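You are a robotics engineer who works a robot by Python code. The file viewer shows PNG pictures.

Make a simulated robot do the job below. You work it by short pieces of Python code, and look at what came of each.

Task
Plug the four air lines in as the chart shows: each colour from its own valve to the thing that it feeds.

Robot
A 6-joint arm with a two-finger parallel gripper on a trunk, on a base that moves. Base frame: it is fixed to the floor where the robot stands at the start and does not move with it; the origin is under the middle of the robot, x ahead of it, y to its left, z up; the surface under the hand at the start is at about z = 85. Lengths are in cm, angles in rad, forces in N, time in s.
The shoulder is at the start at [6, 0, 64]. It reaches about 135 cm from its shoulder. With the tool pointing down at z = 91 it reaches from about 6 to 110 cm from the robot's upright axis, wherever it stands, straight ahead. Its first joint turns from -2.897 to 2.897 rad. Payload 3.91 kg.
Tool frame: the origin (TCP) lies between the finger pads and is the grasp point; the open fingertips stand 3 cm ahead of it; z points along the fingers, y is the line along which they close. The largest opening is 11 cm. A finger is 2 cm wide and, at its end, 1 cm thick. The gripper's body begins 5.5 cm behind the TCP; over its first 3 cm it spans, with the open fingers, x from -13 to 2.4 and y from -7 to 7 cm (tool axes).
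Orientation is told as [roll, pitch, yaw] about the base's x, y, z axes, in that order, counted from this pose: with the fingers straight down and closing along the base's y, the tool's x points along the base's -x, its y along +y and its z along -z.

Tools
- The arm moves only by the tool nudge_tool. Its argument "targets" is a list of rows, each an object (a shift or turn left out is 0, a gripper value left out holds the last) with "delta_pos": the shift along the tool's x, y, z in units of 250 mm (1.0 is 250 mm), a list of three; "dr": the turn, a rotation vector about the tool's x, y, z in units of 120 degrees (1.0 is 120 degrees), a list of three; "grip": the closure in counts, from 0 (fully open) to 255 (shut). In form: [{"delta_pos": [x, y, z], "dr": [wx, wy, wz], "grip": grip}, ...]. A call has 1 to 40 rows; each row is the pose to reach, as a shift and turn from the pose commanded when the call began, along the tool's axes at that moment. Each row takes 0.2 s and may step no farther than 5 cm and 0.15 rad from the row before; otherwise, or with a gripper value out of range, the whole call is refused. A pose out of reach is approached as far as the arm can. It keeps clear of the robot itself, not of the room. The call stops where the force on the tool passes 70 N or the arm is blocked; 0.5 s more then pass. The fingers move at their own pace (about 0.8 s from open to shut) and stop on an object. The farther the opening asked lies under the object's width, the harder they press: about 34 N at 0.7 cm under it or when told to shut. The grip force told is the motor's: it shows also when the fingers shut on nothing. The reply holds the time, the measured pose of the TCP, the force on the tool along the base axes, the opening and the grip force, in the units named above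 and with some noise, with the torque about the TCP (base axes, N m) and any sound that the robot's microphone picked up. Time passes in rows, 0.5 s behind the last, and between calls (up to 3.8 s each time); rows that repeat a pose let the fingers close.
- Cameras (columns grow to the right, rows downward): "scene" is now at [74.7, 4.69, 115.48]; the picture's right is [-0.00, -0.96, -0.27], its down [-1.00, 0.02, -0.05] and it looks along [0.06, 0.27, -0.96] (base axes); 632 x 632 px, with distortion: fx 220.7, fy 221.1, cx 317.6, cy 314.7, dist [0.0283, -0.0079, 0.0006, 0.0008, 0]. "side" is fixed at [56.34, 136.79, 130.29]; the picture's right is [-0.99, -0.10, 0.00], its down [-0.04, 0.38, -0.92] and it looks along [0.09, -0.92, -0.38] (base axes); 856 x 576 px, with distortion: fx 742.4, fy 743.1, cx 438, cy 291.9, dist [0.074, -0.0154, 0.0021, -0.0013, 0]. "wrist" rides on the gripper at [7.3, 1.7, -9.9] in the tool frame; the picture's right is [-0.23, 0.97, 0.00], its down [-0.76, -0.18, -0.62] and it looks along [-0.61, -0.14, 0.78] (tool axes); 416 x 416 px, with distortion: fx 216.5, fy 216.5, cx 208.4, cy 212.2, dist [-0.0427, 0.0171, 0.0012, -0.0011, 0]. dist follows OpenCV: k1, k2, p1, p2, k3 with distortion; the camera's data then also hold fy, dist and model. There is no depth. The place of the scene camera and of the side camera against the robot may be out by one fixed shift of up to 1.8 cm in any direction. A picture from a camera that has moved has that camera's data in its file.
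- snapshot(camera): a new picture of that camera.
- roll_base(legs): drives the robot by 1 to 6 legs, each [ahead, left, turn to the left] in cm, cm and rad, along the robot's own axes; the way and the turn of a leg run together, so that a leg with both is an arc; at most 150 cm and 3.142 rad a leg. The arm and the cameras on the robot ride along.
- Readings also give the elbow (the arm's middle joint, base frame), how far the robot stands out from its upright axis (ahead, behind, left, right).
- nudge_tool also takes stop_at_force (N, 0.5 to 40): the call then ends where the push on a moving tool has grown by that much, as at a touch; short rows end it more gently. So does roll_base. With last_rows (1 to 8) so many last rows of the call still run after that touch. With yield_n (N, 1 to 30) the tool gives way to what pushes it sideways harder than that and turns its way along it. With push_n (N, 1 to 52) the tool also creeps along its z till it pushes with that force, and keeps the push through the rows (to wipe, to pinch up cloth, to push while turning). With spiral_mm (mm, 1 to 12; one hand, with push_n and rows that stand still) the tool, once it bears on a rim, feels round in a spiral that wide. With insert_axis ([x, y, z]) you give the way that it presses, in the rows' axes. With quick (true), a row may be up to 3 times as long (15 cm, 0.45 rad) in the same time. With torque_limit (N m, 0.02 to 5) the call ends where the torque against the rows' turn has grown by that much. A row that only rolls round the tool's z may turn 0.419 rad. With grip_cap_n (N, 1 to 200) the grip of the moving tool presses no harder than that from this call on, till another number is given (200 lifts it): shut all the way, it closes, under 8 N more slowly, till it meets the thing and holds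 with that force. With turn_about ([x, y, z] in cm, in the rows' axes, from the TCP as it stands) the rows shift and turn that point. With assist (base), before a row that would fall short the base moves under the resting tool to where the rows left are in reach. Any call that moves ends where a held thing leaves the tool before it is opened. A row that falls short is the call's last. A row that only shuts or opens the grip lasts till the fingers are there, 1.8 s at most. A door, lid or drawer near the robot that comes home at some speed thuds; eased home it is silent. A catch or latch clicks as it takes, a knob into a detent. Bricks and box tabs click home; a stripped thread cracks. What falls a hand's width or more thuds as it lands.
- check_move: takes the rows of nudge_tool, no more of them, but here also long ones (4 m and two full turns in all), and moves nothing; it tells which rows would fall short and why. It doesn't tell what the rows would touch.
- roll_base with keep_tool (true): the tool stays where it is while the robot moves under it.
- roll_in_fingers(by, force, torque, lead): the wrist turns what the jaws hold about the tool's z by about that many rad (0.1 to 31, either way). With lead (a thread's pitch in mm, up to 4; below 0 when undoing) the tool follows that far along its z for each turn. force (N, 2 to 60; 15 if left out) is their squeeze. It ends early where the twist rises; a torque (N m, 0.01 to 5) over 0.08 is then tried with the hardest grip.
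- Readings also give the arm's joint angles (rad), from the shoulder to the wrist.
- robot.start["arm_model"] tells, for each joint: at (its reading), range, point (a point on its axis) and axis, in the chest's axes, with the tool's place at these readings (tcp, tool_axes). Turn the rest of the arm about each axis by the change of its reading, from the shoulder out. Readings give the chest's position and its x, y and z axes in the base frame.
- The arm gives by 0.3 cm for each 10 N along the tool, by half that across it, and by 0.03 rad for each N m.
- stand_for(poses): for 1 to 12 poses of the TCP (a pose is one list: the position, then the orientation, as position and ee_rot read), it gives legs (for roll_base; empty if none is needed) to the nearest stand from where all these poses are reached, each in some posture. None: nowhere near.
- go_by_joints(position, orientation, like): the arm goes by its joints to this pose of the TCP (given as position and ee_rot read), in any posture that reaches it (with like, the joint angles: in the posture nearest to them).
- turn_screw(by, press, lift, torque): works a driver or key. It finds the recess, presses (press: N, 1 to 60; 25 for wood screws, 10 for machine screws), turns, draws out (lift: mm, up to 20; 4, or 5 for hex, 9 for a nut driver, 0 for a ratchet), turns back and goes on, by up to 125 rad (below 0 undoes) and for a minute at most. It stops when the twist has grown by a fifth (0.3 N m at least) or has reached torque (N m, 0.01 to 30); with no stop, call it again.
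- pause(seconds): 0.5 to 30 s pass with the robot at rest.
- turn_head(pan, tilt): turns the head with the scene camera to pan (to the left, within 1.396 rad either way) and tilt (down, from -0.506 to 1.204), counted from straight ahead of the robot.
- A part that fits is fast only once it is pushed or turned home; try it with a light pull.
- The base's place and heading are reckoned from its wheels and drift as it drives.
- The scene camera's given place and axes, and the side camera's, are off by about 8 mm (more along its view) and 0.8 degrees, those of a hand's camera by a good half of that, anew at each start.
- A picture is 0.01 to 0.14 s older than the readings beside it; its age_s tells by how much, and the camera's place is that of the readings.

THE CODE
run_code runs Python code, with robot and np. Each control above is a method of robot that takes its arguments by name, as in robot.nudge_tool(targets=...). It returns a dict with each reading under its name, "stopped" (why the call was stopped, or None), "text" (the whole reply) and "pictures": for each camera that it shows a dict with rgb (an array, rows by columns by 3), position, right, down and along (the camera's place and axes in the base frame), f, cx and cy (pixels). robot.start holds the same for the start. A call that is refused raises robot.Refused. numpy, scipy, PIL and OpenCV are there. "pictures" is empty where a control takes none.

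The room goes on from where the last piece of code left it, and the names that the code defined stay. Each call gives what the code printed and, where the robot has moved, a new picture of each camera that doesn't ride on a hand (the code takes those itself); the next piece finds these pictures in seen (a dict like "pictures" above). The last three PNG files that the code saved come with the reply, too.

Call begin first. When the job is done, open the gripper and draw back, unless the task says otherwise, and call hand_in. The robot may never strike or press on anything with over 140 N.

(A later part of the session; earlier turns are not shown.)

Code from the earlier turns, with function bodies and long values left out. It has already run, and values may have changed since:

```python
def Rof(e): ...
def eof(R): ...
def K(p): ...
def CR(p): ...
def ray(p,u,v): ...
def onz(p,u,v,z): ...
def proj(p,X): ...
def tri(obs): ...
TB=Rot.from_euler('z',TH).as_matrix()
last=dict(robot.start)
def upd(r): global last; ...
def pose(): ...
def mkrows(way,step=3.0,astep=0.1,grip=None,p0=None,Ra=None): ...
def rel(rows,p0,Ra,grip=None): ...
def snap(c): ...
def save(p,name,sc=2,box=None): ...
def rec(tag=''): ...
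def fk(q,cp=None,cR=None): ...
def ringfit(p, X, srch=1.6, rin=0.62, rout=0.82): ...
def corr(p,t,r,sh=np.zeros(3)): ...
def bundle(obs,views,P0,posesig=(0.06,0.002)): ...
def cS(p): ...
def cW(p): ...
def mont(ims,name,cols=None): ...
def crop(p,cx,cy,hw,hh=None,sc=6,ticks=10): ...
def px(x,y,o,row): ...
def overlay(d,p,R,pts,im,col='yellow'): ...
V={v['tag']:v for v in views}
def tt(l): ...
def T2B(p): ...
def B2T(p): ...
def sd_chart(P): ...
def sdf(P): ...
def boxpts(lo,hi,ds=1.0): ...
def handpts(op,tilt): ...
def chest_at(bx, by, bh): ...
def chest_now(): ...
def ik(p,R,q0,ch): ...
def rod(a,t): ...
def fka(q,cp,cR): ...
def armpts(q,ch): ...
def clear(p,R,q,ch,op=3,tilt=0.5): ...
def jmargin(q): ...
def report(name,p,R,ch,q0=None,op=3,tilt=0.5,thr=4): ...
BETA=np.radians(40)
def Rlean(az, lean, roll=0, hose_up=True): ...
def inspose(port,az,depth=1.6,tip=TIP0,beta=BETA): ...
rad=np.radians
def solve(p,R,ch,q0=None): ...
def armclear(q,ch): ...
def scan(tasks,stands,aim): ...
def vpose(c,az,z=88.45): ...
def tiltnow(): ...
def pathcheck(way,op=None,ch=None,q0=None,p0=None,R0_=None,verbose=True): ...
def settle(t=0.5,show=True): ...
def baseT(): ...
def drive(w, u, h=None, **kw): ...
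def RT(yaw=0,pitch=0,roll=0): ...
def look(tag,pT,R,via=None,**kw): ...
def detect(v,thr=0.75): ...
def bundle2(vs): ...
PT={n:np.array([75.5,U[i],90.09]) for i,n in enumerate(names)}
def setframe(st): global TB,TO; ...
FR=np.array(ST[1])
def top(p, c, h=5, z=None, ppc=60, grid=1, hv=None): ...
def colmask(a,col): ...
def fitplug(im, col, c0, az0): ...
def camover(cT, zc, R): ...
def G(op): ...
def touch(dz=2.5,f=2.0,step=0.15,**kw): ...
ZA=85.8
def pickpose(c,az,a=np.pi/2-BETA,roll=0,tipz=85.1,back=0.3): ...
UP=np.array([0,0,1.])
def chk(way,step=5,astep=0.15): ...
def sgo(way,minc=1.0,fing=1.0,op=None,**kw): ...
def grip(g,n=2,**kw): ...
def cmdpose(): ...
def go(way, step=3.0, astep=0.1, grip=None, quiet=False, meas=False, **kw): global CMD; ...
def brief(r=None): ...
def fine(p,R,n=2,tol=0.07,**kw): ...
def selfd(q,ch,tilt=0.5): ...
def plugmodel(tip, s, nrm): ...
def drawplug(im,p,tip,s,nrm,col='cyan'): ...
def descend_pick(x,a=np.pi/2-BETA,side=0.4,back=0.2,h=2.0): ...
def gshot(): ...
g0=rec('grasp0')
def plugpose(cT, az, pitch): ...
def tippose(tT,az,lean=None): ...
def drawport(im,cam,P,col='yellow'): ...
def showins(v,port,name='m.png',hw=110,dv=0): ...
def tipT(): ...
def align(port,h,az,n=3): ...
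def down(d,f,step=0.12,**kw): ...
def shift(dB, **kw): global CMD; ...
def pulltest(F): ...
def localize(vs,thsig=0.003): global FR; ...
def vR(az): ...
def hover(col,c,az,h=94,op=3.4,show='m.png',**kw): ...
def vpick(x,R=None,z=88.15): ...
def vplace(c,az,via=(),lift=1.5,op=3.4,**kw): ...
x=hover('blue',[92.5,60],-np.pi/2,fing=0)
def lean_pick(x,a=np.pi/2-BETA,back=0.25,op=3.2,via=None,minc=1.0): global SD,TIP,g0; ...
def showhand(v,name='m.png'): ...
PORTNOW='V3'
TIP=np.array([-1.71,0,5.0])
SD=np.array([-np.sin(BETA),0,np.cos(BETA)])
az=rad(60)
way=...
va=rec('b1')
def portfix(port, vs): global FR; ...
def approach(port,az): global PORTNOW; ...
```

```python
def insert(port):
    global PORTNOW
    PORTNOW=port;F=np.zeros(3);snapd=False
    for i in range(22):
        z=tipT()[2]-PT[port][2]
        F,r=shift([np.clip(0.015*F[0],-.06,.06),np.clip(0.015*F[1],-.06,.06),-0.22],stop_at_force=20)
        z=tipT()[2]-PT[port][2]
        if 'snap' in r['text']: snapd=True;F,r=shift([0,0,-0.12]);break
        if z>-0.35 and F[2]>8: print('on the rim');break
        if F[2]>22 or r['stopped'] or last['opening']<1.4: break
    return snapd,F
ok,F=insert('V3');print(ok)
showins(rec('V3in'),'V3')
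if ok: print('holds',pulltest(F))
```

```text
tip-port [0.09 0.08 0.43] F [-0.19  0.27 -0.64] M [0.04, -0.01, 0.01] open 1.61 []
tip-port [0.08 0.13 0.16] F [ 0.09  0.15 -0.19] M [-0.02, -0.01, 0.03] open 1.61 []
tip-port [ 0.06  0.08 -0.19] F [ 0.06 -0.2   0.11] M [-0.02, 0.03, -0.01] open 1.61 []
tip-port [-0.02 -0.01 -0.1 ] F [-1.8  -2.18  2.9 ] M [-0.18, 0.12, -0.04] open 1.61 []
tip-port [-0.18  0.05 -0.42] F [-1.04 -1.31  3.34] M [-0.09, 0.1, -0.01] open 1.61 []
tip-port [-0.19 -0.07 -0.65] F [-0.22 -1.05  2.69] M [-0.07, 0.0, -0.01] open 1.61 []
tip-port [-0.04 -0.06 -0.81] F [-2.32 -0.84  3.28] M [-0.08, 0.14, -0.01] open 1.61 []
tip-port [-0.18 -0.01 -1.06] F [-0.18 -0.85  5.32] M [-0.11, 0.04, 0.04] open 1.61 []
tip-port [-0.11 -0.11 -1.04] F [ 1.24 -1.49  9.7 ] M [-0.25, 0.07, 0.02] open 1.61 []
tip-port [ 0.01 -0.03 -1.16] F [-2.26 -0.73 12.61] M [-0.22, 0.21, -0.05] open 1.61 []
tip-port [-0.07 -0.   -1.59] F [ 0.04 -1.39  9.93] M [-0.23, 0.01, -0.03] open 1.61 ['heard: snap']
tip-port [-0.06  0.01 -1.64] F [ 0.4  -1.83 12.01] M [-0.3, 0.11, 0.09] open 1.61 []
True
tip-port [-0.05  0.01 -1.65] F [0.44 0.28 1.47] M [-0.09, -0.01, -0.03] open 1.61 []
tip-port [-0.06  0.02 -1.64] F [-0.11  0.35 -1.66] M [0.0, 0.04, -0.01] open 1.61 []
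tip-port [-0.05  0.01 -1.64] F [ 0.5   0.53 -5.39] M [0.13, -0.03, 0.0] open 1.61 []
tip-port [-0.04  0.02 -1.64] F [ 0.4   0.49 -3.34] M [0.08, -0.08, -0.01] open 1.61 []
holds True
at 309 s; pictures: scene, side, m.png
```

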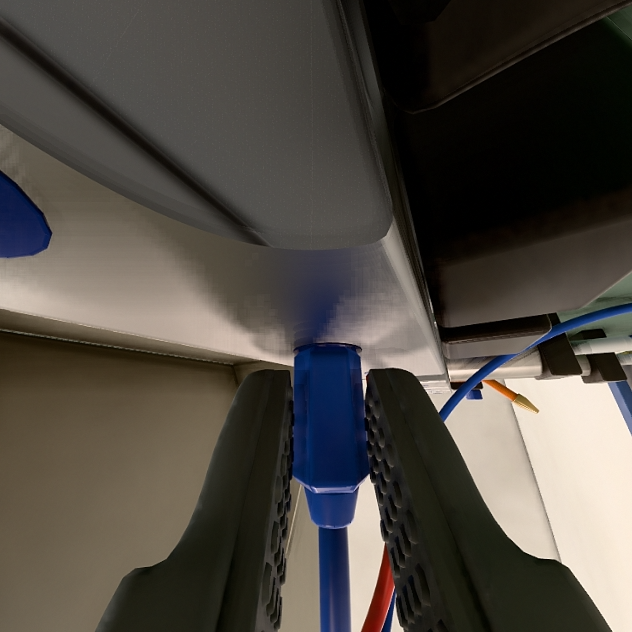

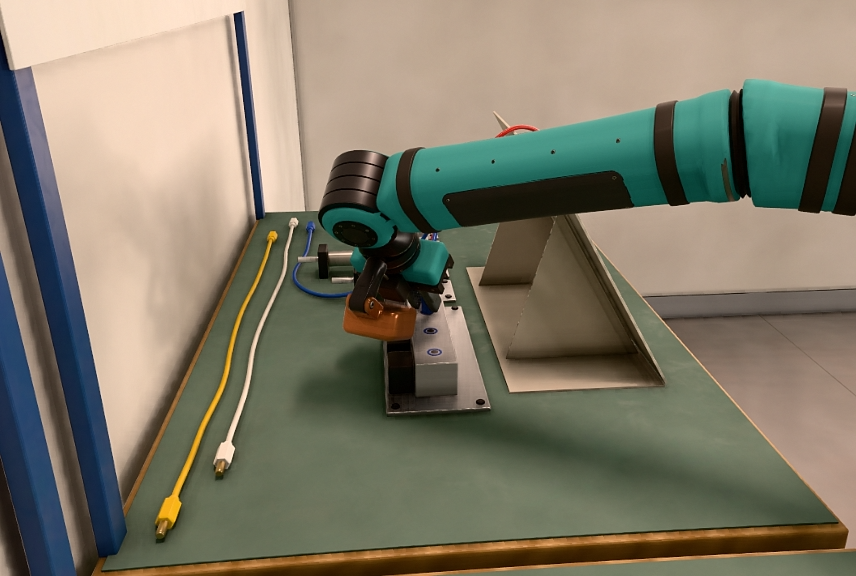

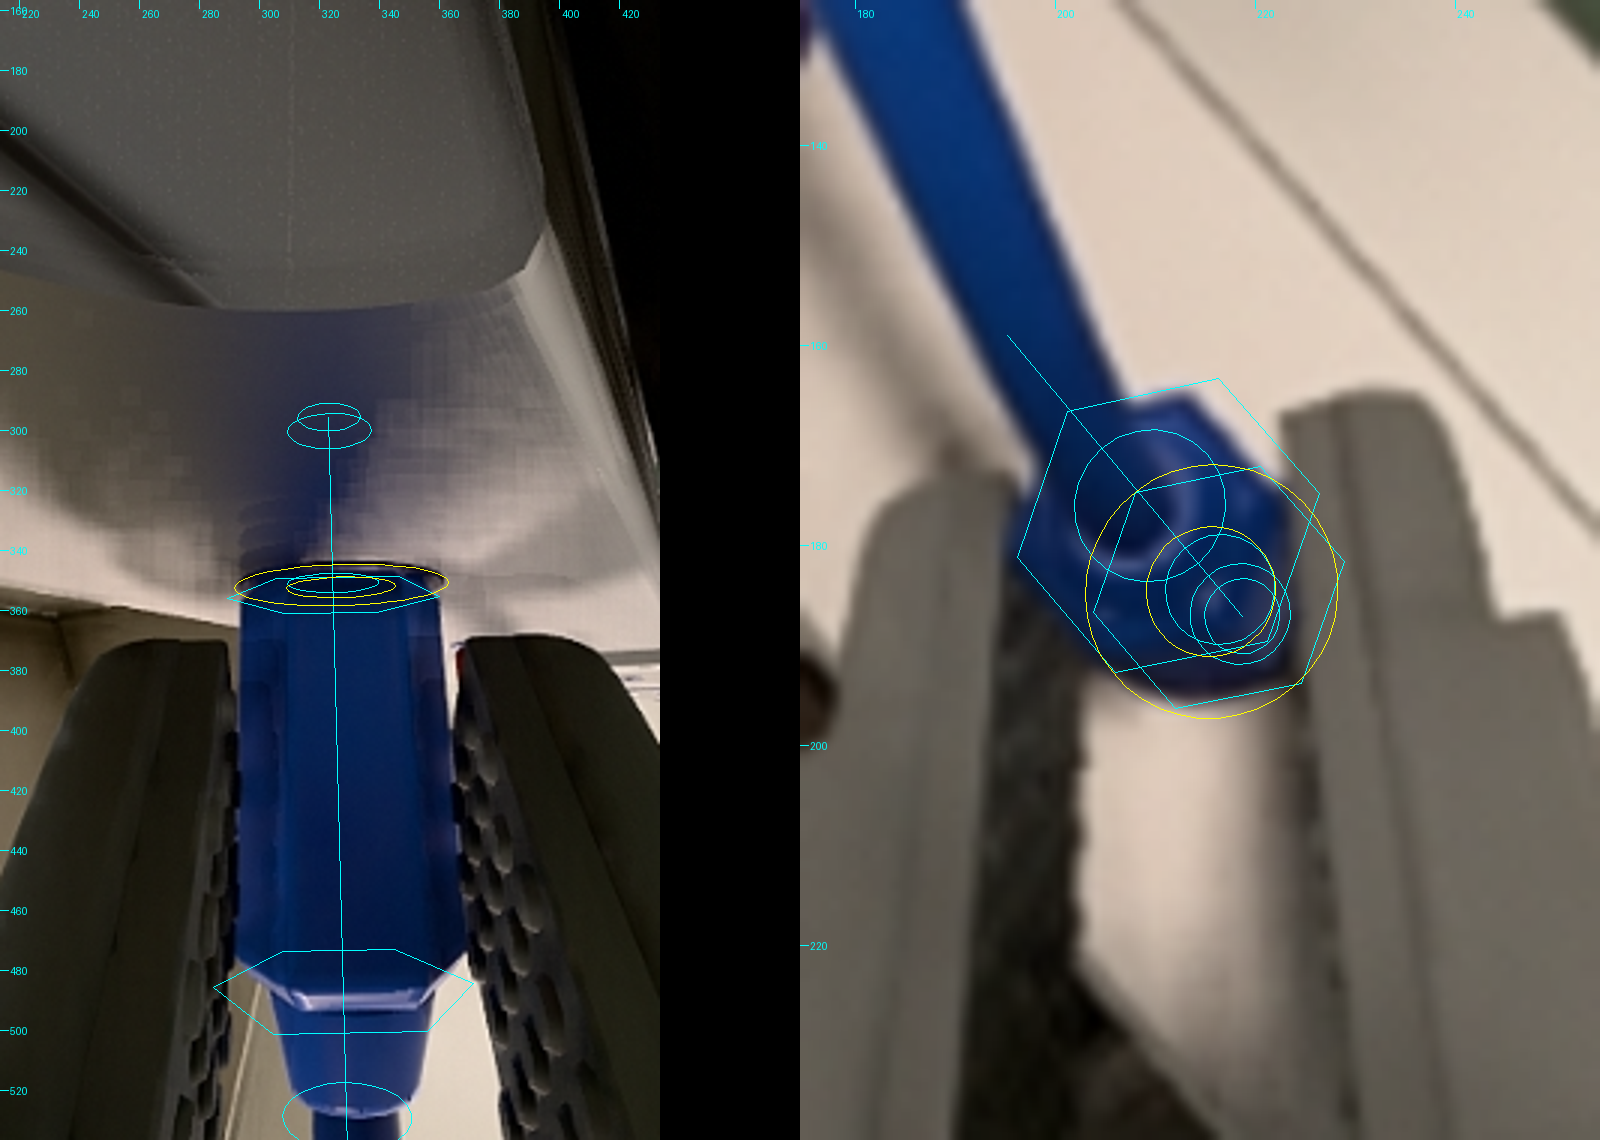

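```python
def release():
    grip(G(3.4));p,R=pose()
    sgo([(p-1.5*R[:,2]+1.0*UP,R),(p-5*R[:,2]+3*UP,R)],fing=-0.5,minc=0.3,step=0.7)
release()
sgo([(T2B([83,47,103]),Rlean(rad(65),rad(30))),(T2B([92,55,100]),vR(-np.pi/2))],grip=G(2.8))
x=hover('white',[98.3,56.9],-np.pi/2,op=2.8)
```

```text
t 309.4 posT [76.37 34.65 93.46] rot [-0.003, 0.692, 1.241] F [0.17, 0.27, -0.87] M [0.0, -0.04, -0.01] open 3.42 gf 0.2
path 6 rows, ikerr 0.02, jm (0.5, 5, 5), qend [-0.08  0.36  1.33 -0.69  1.51 -1.46] {'finger': (1.3, 'valves', 0), 'head': (2.0, 'valves', 0)}
t 312.3 posT [ 77.97  37.44 100.29] rot [-0.003, 0.692, 1.241] F [-0.2, 0.7, -0.2] M [0.0, -0.03, 0.02] open 3.42 gf 0.0
path 20 rows, ikerr 0.02, jm (0.43, 5, 19), qend [-0.18  0.44  1.12 -0.    1.58 -1.95] {}
t 315.1 posT [91.83 55.15 99.9 ] rot [0.004, 0.007, 1.772] F [-0.5, 0.5, 0.4] M [-0.01, -0.01, 0.01] open 2.82 gf 0.1
path 6 rows, ikerr 0.01, jm (0.44, 5, 0), qend [-0.21  0.55  1.05  0.    1.53 -1.92] {'body': (3.5, 'wall', 5), 'head': (1.9, 'postL', 5), 'wrist': (2.7, 'wall', 5), 'upper': (2.7, 'table2', 5)}
t 316.3 posT [98.37 55.3  94.11] rot [0.004, 0.007, 1.77] F [0.0, -0.4, -0.2] M [-0.01, 0.02, 0.03] open 2.82 gf 0.0
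white [98.08 56.91] az deg -89.71777516873836
at 317 s; pictures: scene, side, m.png
```

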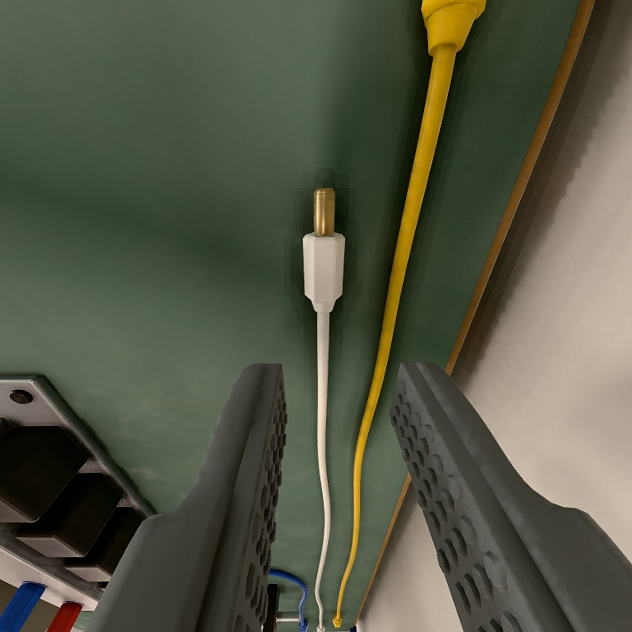

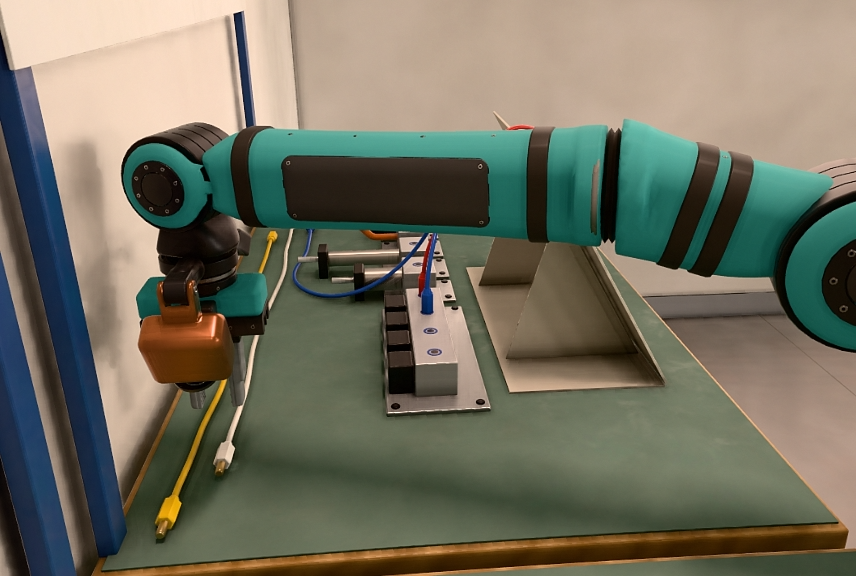

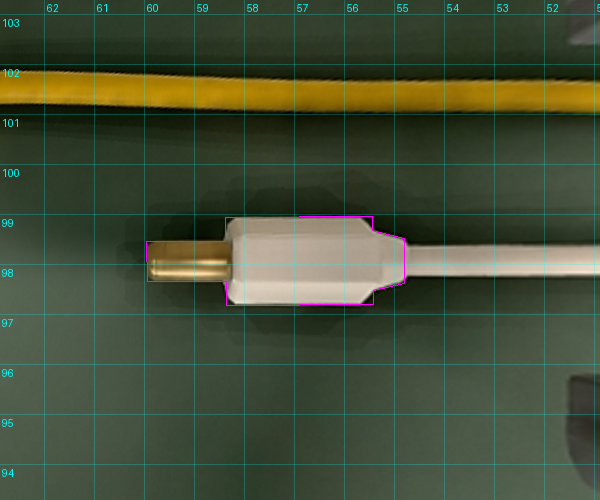

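```python
vpick(x)
assert last['opening']>1.3
vplace([92.5,59.7],rad(-89))
x=hover('white',[92.5,59.7],-np.pi/2,fing=0)
```

```text
path 5 rows, ikerr 0.01, jm (0.49, 5, 0), qend [-0.23  0.54  1.16  0.    1.44 -1.91] {'finger': (1.3, 'table', 4), 'body': (3.5, 'wall', 0), 'head': (1.9, 'postL', 0), 'wrist': (2.7, 'wall', 0), 'upper': (2.9, 'table2', 0)}
t 322.1 posT [98.12 56.81 88.04] rot [0.0, 0.001, 1.777] F [-0.4, 0.0, -0.1] M [0.01, 0.0, -0.04] open 2.82 gf 0.1
t 323.2 posT [98.12 56.77 88.07] rot [0.005, 0.003, 1.771] F [0.11, 0.04, 0.29] M [0.01, 0.01, -0.01] open 1.61 gf 12.7
path 6 rows, ikerr 0.02, jm (0.56, 5, 0), qend [-0.24  0.42  1.34  0.    1.38 -1.91] {'finger': (1.6, 'table', 0), 'body': (3.6, 'wall', 0), 'head': (2.0, 'postL', 0), 'wrist': (2.8, 'wall', 0), 'upper': (3.0, 'table2', 0)}
t 325.5 posT [92.44 59.66 89.54] rot [0.005, 0.005, 1.78] F [1.0, -0.5, 0.2] M [0.02, -0.04, -0.04] open 1.61 gf 12.4
t 326.9 posT [92.44 59.62 88.16] rot [-0.003, 0.003, 1.788] F [0.0, -0.5, -0.6] M [-0.02, 0.02, -0.02] open 1.61 gf 12.6
t 327.7 posT [92.47 59.6  88.2 ] rot [0.0, -0.005, 1.789] F [-0.06, 0.03, 0.2] M [-0.02, -0.03, 0.01] open 3.43 gf 0.1
path 5 rows, ikerr 0.01, jm (0.55, 5, 4), qend [-0.22  0.43  1.25  0.    1.46 -1.91] {'finger': (1.4, 'table', 0)}
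t 328.9 posT [92.61 57.82 93.88] rot [0.001, -0.006, 1.772] F [-0.5, 1.2, 0.0] M [0.04, 0.01, 0.0] open 3.43 gf 0.0
white [92.52 59.73] az deg -87.98911381383354
at 329 s; pictures: scene, side, m.png
```

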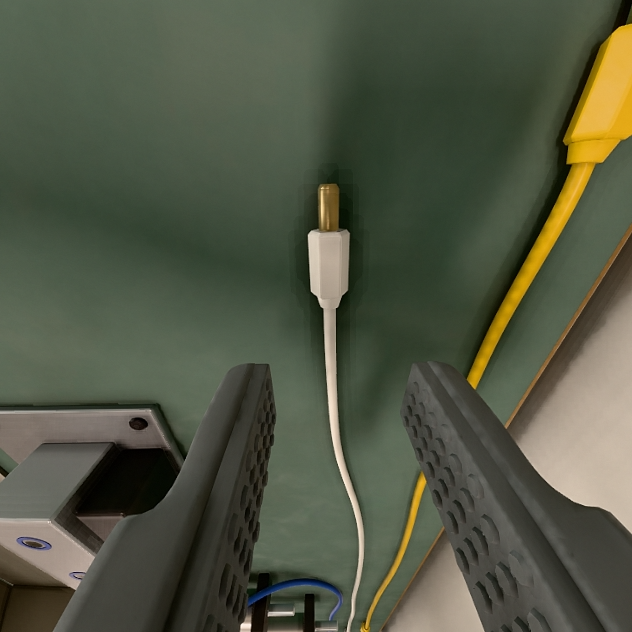

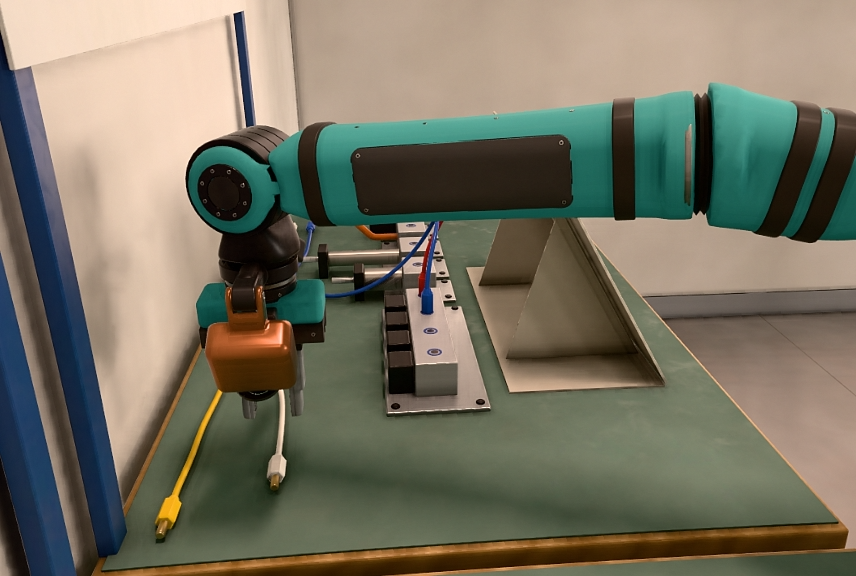

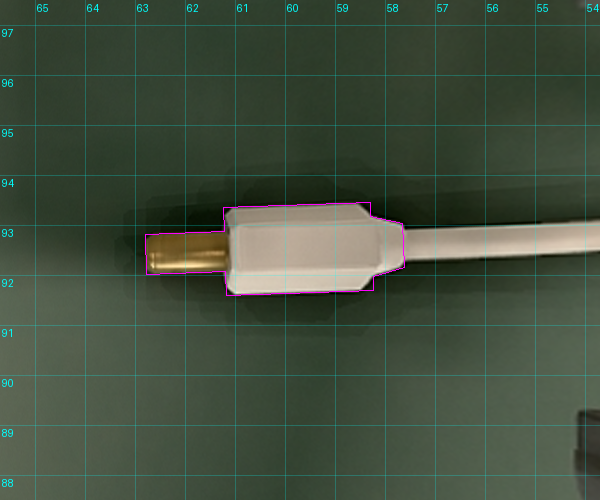

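```python
PORTNOW='V2'
lean_pick(x)
showhand(rec('g1'))
```

```text
path 18 rows, ikerr 0.01, jm (0.2, 5, 15), qend [-0.05  0.59  1.25  0.74  1.78 -2.13] {'finger': (-0.1, 'table', 17), 'carrier': (3.4, 'table', 17), 'wcam': (1.6, 'table', 17), 'upper': (2.9, 'table2', 17)}
t 336.9 posT [92.67 57.82 87.7 ] rot [0.001, -0.876, 1.804] F [-0.3, 1.2, 1.5] M [0.09, 0.0, 0.0] open 3.2 gf 0.2
    ["stopped in row 11: the force on the tool changed by as much as was asked; the commanded pose now lies on the row's line, as far along as the tool got"]
tip-port [17.   23.96 -4.28] F [0.08 1.42 2.46] M [0.07, -0.02, 0.03] open 3.2 []
corner z 85.01 off planned (tool y, along hose) -0.09 0.01
t 339.7 posT [92.69 57.82 87.7 ] rot [0.003, -0.876, 1.806] F [0.35, 0.23, 1.95] M [0.06, -0.02, 0.01] open 1.64 gf 10.1
t 340.1 posT [92.7  57.81 87.7 ] rot [0.001, -0.878, 1.803] F [0.49, 0.91, 1.71] M [0.03, -0.03, 0.03] open 1.57 gf 20.1
TIP [-1.71  0.    5.04] SD [-0.64  0.    0.77]
t 342.1 posT [92.53 57.68 89.73] rot [0.001, -0.874, 1.801] F [0.3, -0.1, 0.1] M [-0.04, -0.01, 0.03] open 1.57 gf 20.3
t 342.6 posT [92.53 57.67 89.74] rot [0.001, -0.874, 1.801] F [0.23, -0.36, -0.25] M [0.04, -0.01, 0.03] open 1.57 gf 20.5
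at 343 s; pictures: scene, side, m.png
```

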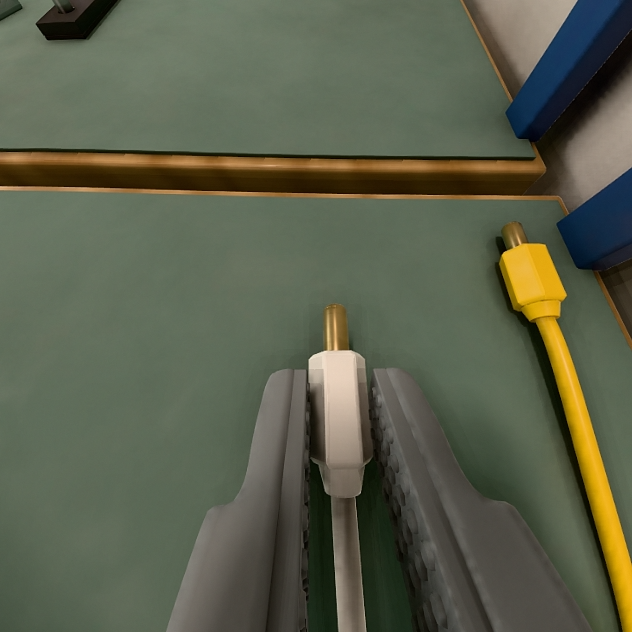

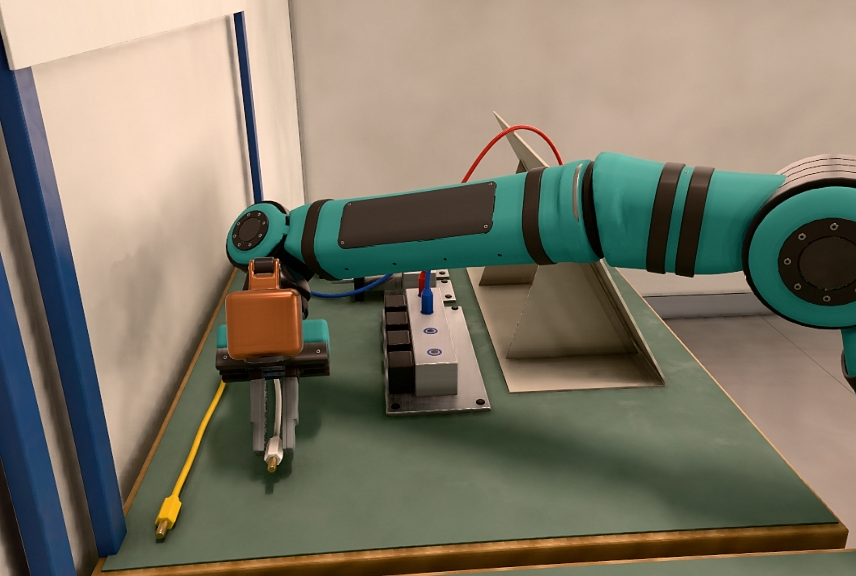

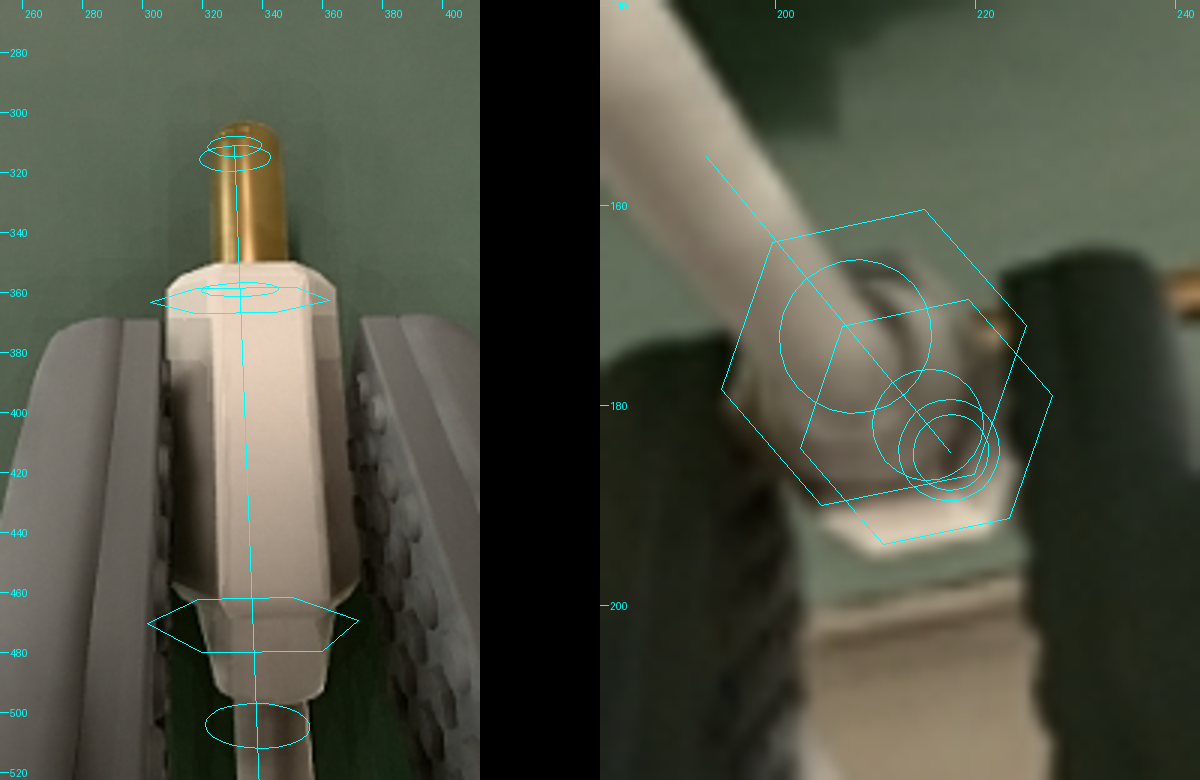

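```python
TIP=np.array([-1.70,0,4.98]);SD=np.array([-np.sin(BETA),0,np.cos(BETA)])
az=rad(62)
way=[plugpose([93,57,93],rad(90),rad(-25)),plugpose([93,51,98],rad(88),0),tippose([90,44,101],rad(80),rad(30)),tippose([82,40,100],rad(68)),tippose([75.5,38.8,97],az)]
pathcheck(way+[tippose([75.5,38.8,88.5],az)])
sgo(way,step=1.2,astep=0.06);settle(0.5)
va=rec('w1');save(va['W'],'w.png',2)
approach('V2',az)
```

```text
path 43 rows, ikerr 0.02, jm (0.22, 5, 0), qend [-0.1   0.31  1.52 -0.71  1.39 -1.37] {'finger': (0.2, 'valves', 42), 'head': (2.1, 'sol', 42), 'upper': (3.3, 'table2', 0)}
path 37 rows, ikerr 0.02, jm (0.22, 5, 0), qend [-0.1   0.3   1.39 -0.7   1.5  -1.47] {'finger': (2.7, 'table', 0), 'upper': (3.3, 'table2', 0)}
t 350.9 posT [ 76.4   40.51 102.  ] rot [0.0, 0.697, 1.285] F [-0.1, -0.4, -0.2] M [0.01, 0.01, 0.01] open 1.57 gf 20.3
t 351.5 posT [ 76.4   40.51 101.99] rot [0.0, 0.697, 1.285] F [-0.11, 0.01, -0.6] M [-0.01, 0.04, 0.01] open 1.57 gf 20.1
path 2 rows, ikerr 0.01, jm (0.52, 5, 0), qend [-0.1   0.3   1.42 -0.7   1.48 -1.45] {}
path 2 rows, ikerr 0.01, jm (0.55, 5, 0), qend [-0.1   0.3   1.45 -0.7   1.45 -1.43] {}
ring 0.93 [-0. -0. -0.]
ring 0.93 [-0.    0.02 -0.  ]
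tip - port [0.04 0.06 0.63] axis [ 0. -0. -1.]
at 360 s; pictures: scene, side, w.png, m.png
```

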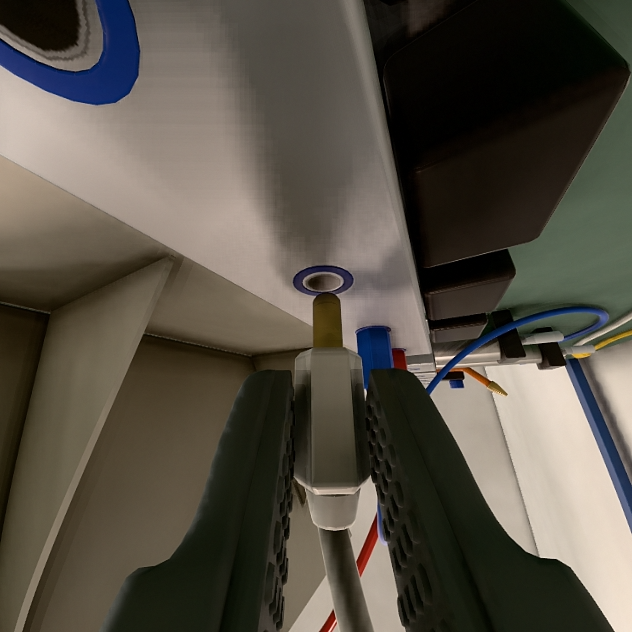

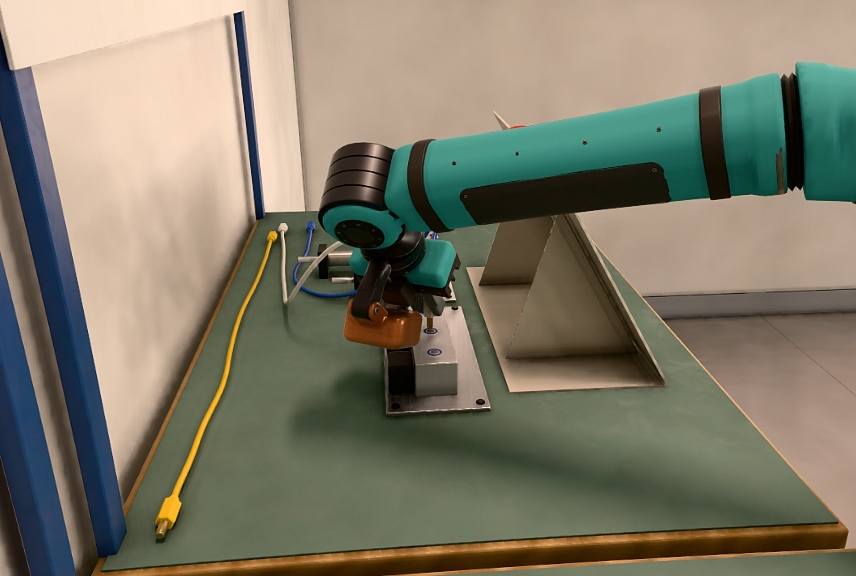

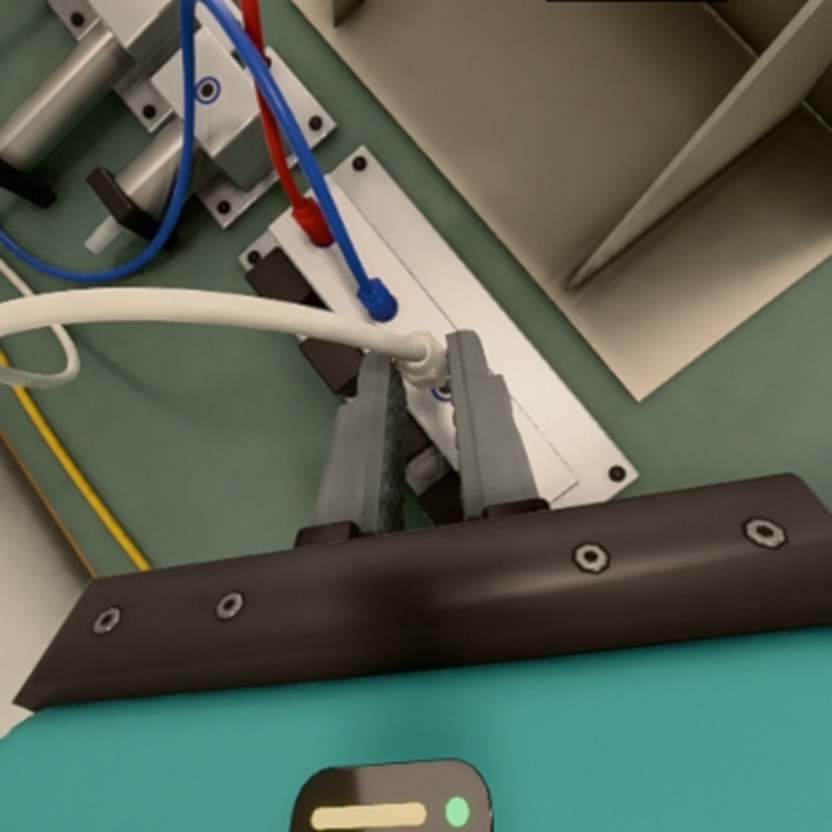

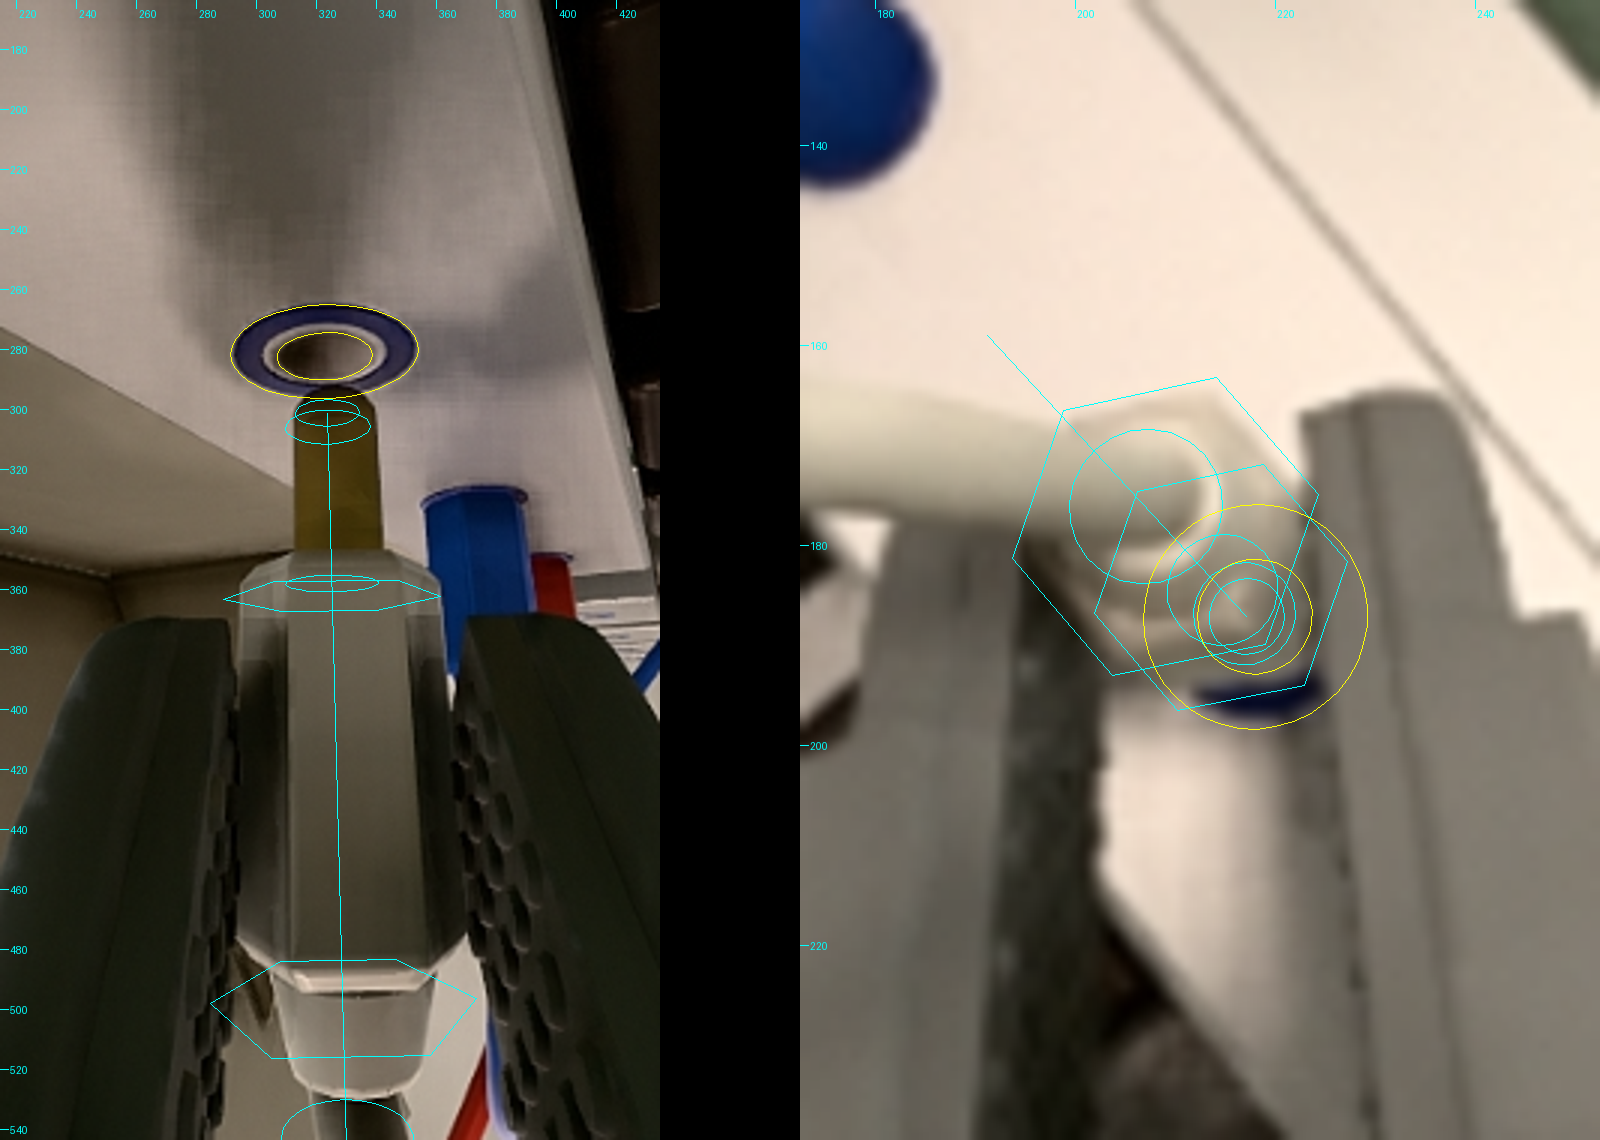

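```python
p,R=pose();shift(0.1*R[:,1])
ok,F=insert('V2');print(ok)
showins(rec('V2in'),'V2')
if ok and pulltest(F): print('holds');release()
```

```text
tip-port [ 0.02 -0.04  0.58] F [ 0.02 -0.07 -0.4 ] M [-0.05, 0.01, 0.01] open 1.57 []
tip-port [-0.03 -0.07  0.36] F [-0.08  0.17 -0.46] M [-0.02, 0.06, 0.01] open 1.57 []
tip-port [-0.    0.14  0.1 ] F [-0.01  0.13 -0.14] M [-0.03, 0.03, 0.0] open 1.57 []
tip-port [-0.05  0.16 -0.14] F [-0.17 -0.03 -0.57] M [-0.02, 0.04, -0.01] open 1.57 []
tip-port [ 0.    0.05 -0.17] F [ 0.33 -1.96  1.64] M [-0.17, 0.0, 0.0] open 1.57 []
tip-port [-0.15 -0.07 -0.54] F [ 0.36 -1.12  2.59] M [-0.11, 0.05, -0.01] open 1.57 []
tip-port [-0.12  0.11 -0.52] F [-0.11 -0.8   4.5 ] M [-0.13, 0.07, 0.01] open 1.57 []
tip-port [-0.08 -0.04 -0.85] F [ 0.07 -0.4   3.21] M [-0.05, 0.03, 0.04] open 1.57 []
tip-port [-0.02 -0.1  -1.01] F [ 0.55 -0.78  5.91] M [-0.13, 0.01, 0.01] open 1.57 []
tip-port [-0.04  0.02 -1.14] F [ 0.6  -0.4   8.91] M [-0.14, 0.03, -0.01] open 1.57 []
tip-port [-0.06 -0.04 -1.18] F [ 0.69  0.48 12.92] M [-0.25, 0.03, 0.02] open 1.57 []
tip-port [-0.06  0.02 -1.48] F [0.42 0.07 9.75] M [-0.18, 0.04, 0.07] open 1.57 ['heard: snap']
tip-port [-0.02 -0.07 -1.53] F [-2.48 -0.86 11.02] M [-0.21, 0.19, -0.06] open 1.57 []
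True
tip-port [-0.01 -0.07 -1.54] F [ 0.33 -0.83  2.84] M [-0.13, 0.03, 0.01] open 1.57 []
tip-port [-0.01 -0.06 -1.53] F [-0.03 -0.86 -0.66] M [-0.02, 0.06, 0.0] open 1.57 []
tip-port [-0.01 -0.05 -1.53] F [-0.12  0.24 -4.8 ] M [0.05, 0.01, 0.02] open 1.57 []
tip-port [-0.13 -0.07 -1.54] F [-0.17  1.23 -9.06] M [0.21, 0.0, -0.06] open 1.57 []
tip-port [-0.15 -0.08 -1.53] F [ 0.73  0.21 -0.98] M [0.01, -0.02, 0.03] open 1.57 []
holds
t 383.8 posT [76.26 40.41 93.27] rot [-0.005, 0.702, 1.28] F [-0.12, 0.38, 0.27] M [0.0, 0.0, -0.03] open 3.38 gf 0.0
path 6 rows, ikerr 0.02, jm (0.51, 5, 5), qend [-0.15  0.3   1.42 -0.7   1.5  -1.42] {'finger': (1.1, 'valves', 0), 'head': (3.0, 'valves', 0)}
t 386.7 posT [ 77.91  43.4  100.21] rot [-0.005, 0.702, 1.28] F [-1.2, 0.0, -0.4] M [0.0, -0.01, 0.01] open 3.38 gf 0.0
at 387 s; pictures: scene, side, m.png
```

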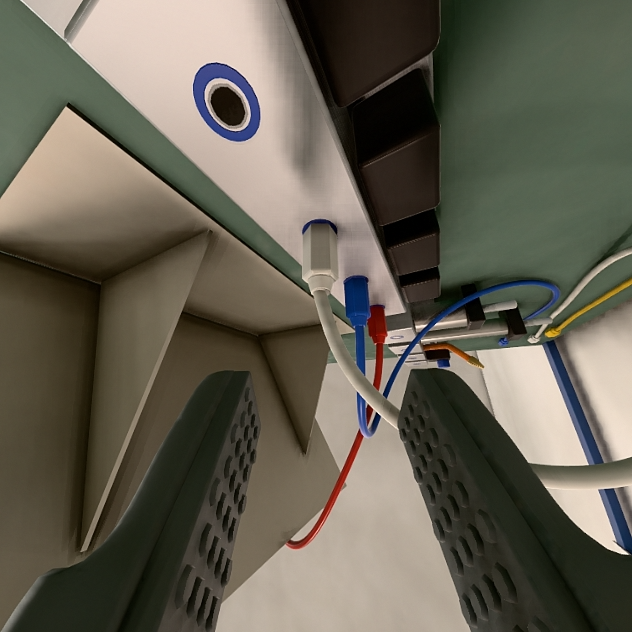

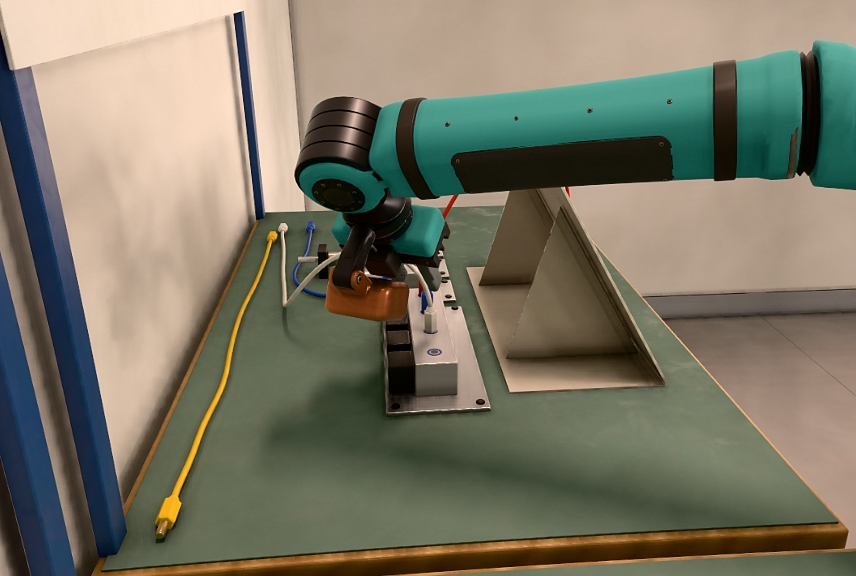

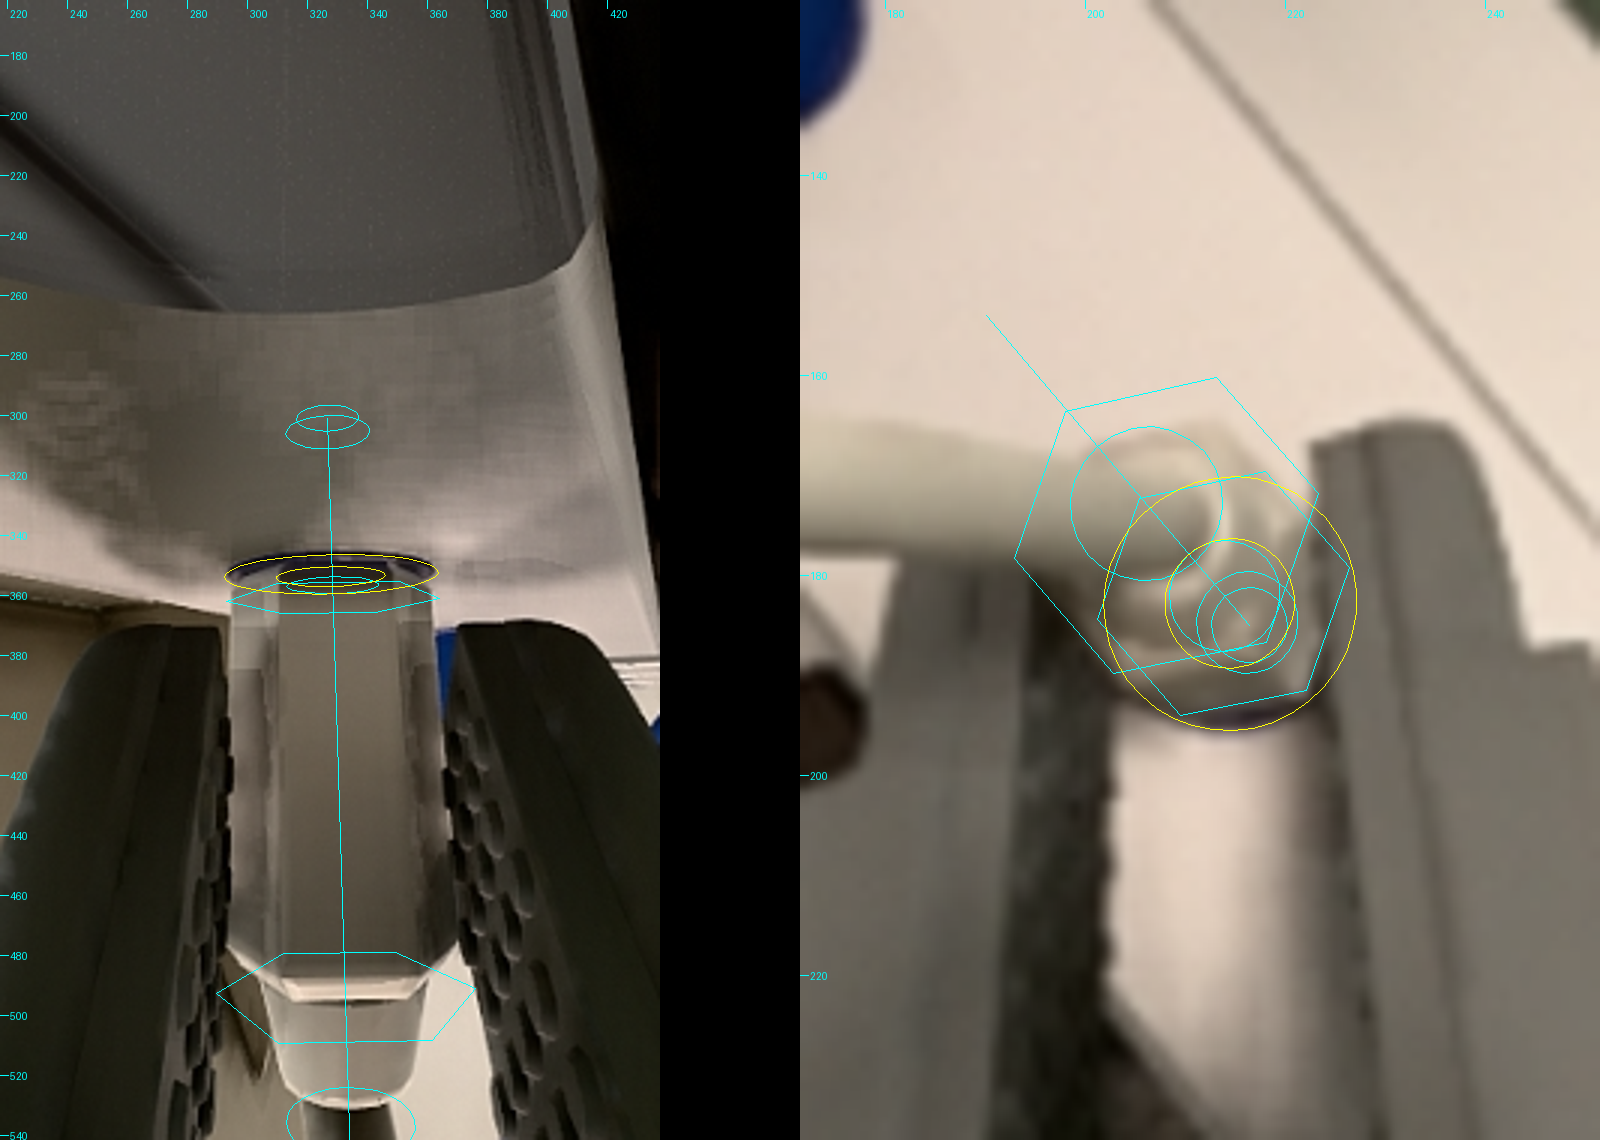

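```python
sgo([(T2B([80,51,104]),Rlean(rad(65),rad(30))),(T2B([90,61,101]),vR(-np.pi/2))],grip=G(3.0));settle()
v=rec('y0')
im=top(cS(v['S']),[102,65],7,hv=6,ppc=50);x=fitplug(im,'yellow',[101.7,65.3],-np.pi/2);print(x)
im2=top(cS(v['S']),[102,65],7,hv=6,ppc=50,z=85.0);mont([im,im2],'m.png')
def rollpick(x,a,roll,op=3.0,tipz=85.05):
    R=Rlean(x[2],a,roll,False);d=TB@np.array([np.cos(x[2]),np.sin(x[2]),0])
    c=T2B([x[0],x[1],ZA]);ref=np.array([1,0,3.]) if a>0.1 else np.array([0,0,3.])
    p=c+(0.0 if a>0.1 else 0)*d-R@ref
    n=np.cross(R[:,1],d);n*=np.sign(n[2])
    low=min((p+R@np.array([sx,sy*(op/2+0.9),3]))[2] for sx in(-1,1) for sy in(-1,1))
    s=(tipz-low)/n[2]
    return p+s*n,R,-s
ch=chest_now()
for a in(0,15,25,35):
    for ro in(8,12,16):
        p_,R_,dep=rollpick(x,rad(a),rad(ro),op=2.6);q,e=solve(p_,R_,ch)
        print(a,ro,'depth %.2f'%dep,'wrist w %.1f'%B2T(p_-20.5*R_[:,2])[0],jmargin(q),{k:v for k,v in clear(p_,R_,q,ch,2.6).items() if v[0]<3 and k!='finger'})
```

```text
path 18 rows, ikerr 0.02, jm (0.44, 5, 5), qend [-0.24  0.36  1.22 -0.    1.56 -1.89] {}
t 389.3 posT [ 90.3   60.97 100.96] rot [0.002, -0.003, 1.771] F [-0.5, -0.1, 0.3] M [-0.01, 0.0, 0.01] open 3.02 gf 0.1
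t 389.8 posT [ 90.29  60.96 100.95] rot [0.002, -0.005, 1.771] F [-0.01, -0.11, 0.03] M [-0.01, 0.04, 0.01] open 3.02 gf 0.1
[101.57  65.33  -1.56]
0 8 depth 0.45 wrist w 98.4 (0.75, 5) {'carrier': (0.8, 'postL'), 'body': (-1.4, 'postL'), 'box': (1.7, 'postL'), 'head': (-0.3, 'postL'), 'flange': (0.8, 'postL'), 'wrist': (-0.1, 'postL'), 'fore': (1.4, 'postL')}
0 12 depth 0.30 wrist w 96.7 (0.84, 5) {'carrier': (1.3, 'postL'), 'body': (-0.7, 'postL'), 'box': (2.4, 'postL'), 'head': (0.2, 'postL'), 'flange': (1.9, 'postL'), 'wrist': (1.5, 'postL')}
0 16 depth 0.15 wrist w 95.1 (0.92, 5) {'carrier': (1.8, 'postL'), 'body': (-0.0, 'postL'), 'head': (0.8, 'postL'), 'flange': (2.9, 'postL')}
15 8 depth 0.45 wrist w 98.5 (0.65, 5) {'carrier': (0.9, 'postL'), 'body': (-0.6, 'postL'), 'box': (1.8, 'postL'), 'head': (-0.0, 'postL'), 'flange': (2.0, 'postL'), 'wrist': (2.2, 'postL')}
15 12 depth 0.30 wrist w 96.9 (0.73, 5) {'carrier': (1.4, 'postL'), 'body': (-0.6, 'postL'), 'box': (2.5, 'postL'), 'head': (0.7, 'postL'), 'flange': (2.8, 'postL')}
15 16 depth 0.15 wrist w 95.3 (0.81, 5) {'carrier': (1.9, 'postL'), 'body': (0.2, 'postL'), 'head': (1.4, 'postL')}
25 8 depth 0.45 wrist w 98.7 (0.57, 5) {'carrier': (1.4, 'postL'), 'body': (1.0, 'postL'), 'box': (1.9, 'postL'), 'head': (0.1, 'postL'), 'wrist': (2.3, 'wall'), 'upper': (2.5, 'table2')}
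25 12 depth 0.30 wrist w 97.2 (0.64, 5) {'carrier': (1.8, 'postL'), 'body': (1.0, 'postL'), 'box': (2.7, 'postL'), 'head': (0.9, 'postL')}
25 16 depth 0.15 wrist w 95.7 (0.71, 5) {'carrier': (2.2, 'postL'), 'body': (1.1, 'postL'), 'head': (1.7, 'postL')}
35 8 depth 0.45 wrist w 99.0 (0.48, 5) {'carrier': (2.4, 'postL'), 'body': (1.0, 'wall'), 'box': (2.5, 'postL'), 'head': (0.2, 'postL'), 'wrist': (2.0, 'wall'), 'upper': (1.7, 'table2')}
35 12 depth 0.30 wrist w 97.6 (0.54, 5) {'carrier': (2.6, 'postL'), 'body': (1.5, 'wall'), 'head': (1.0, 'postL'), 'upper': (2.5, 'table2')}
35 16 depth 0.15 wrist w 96.3 (0.6, 5) {'carrier': (2.9, 'postL'), 'body': (2.0, 'wall'), 'head': (1.8, 'postL')}
at 390 s; pictures: scene, side, m.png
```

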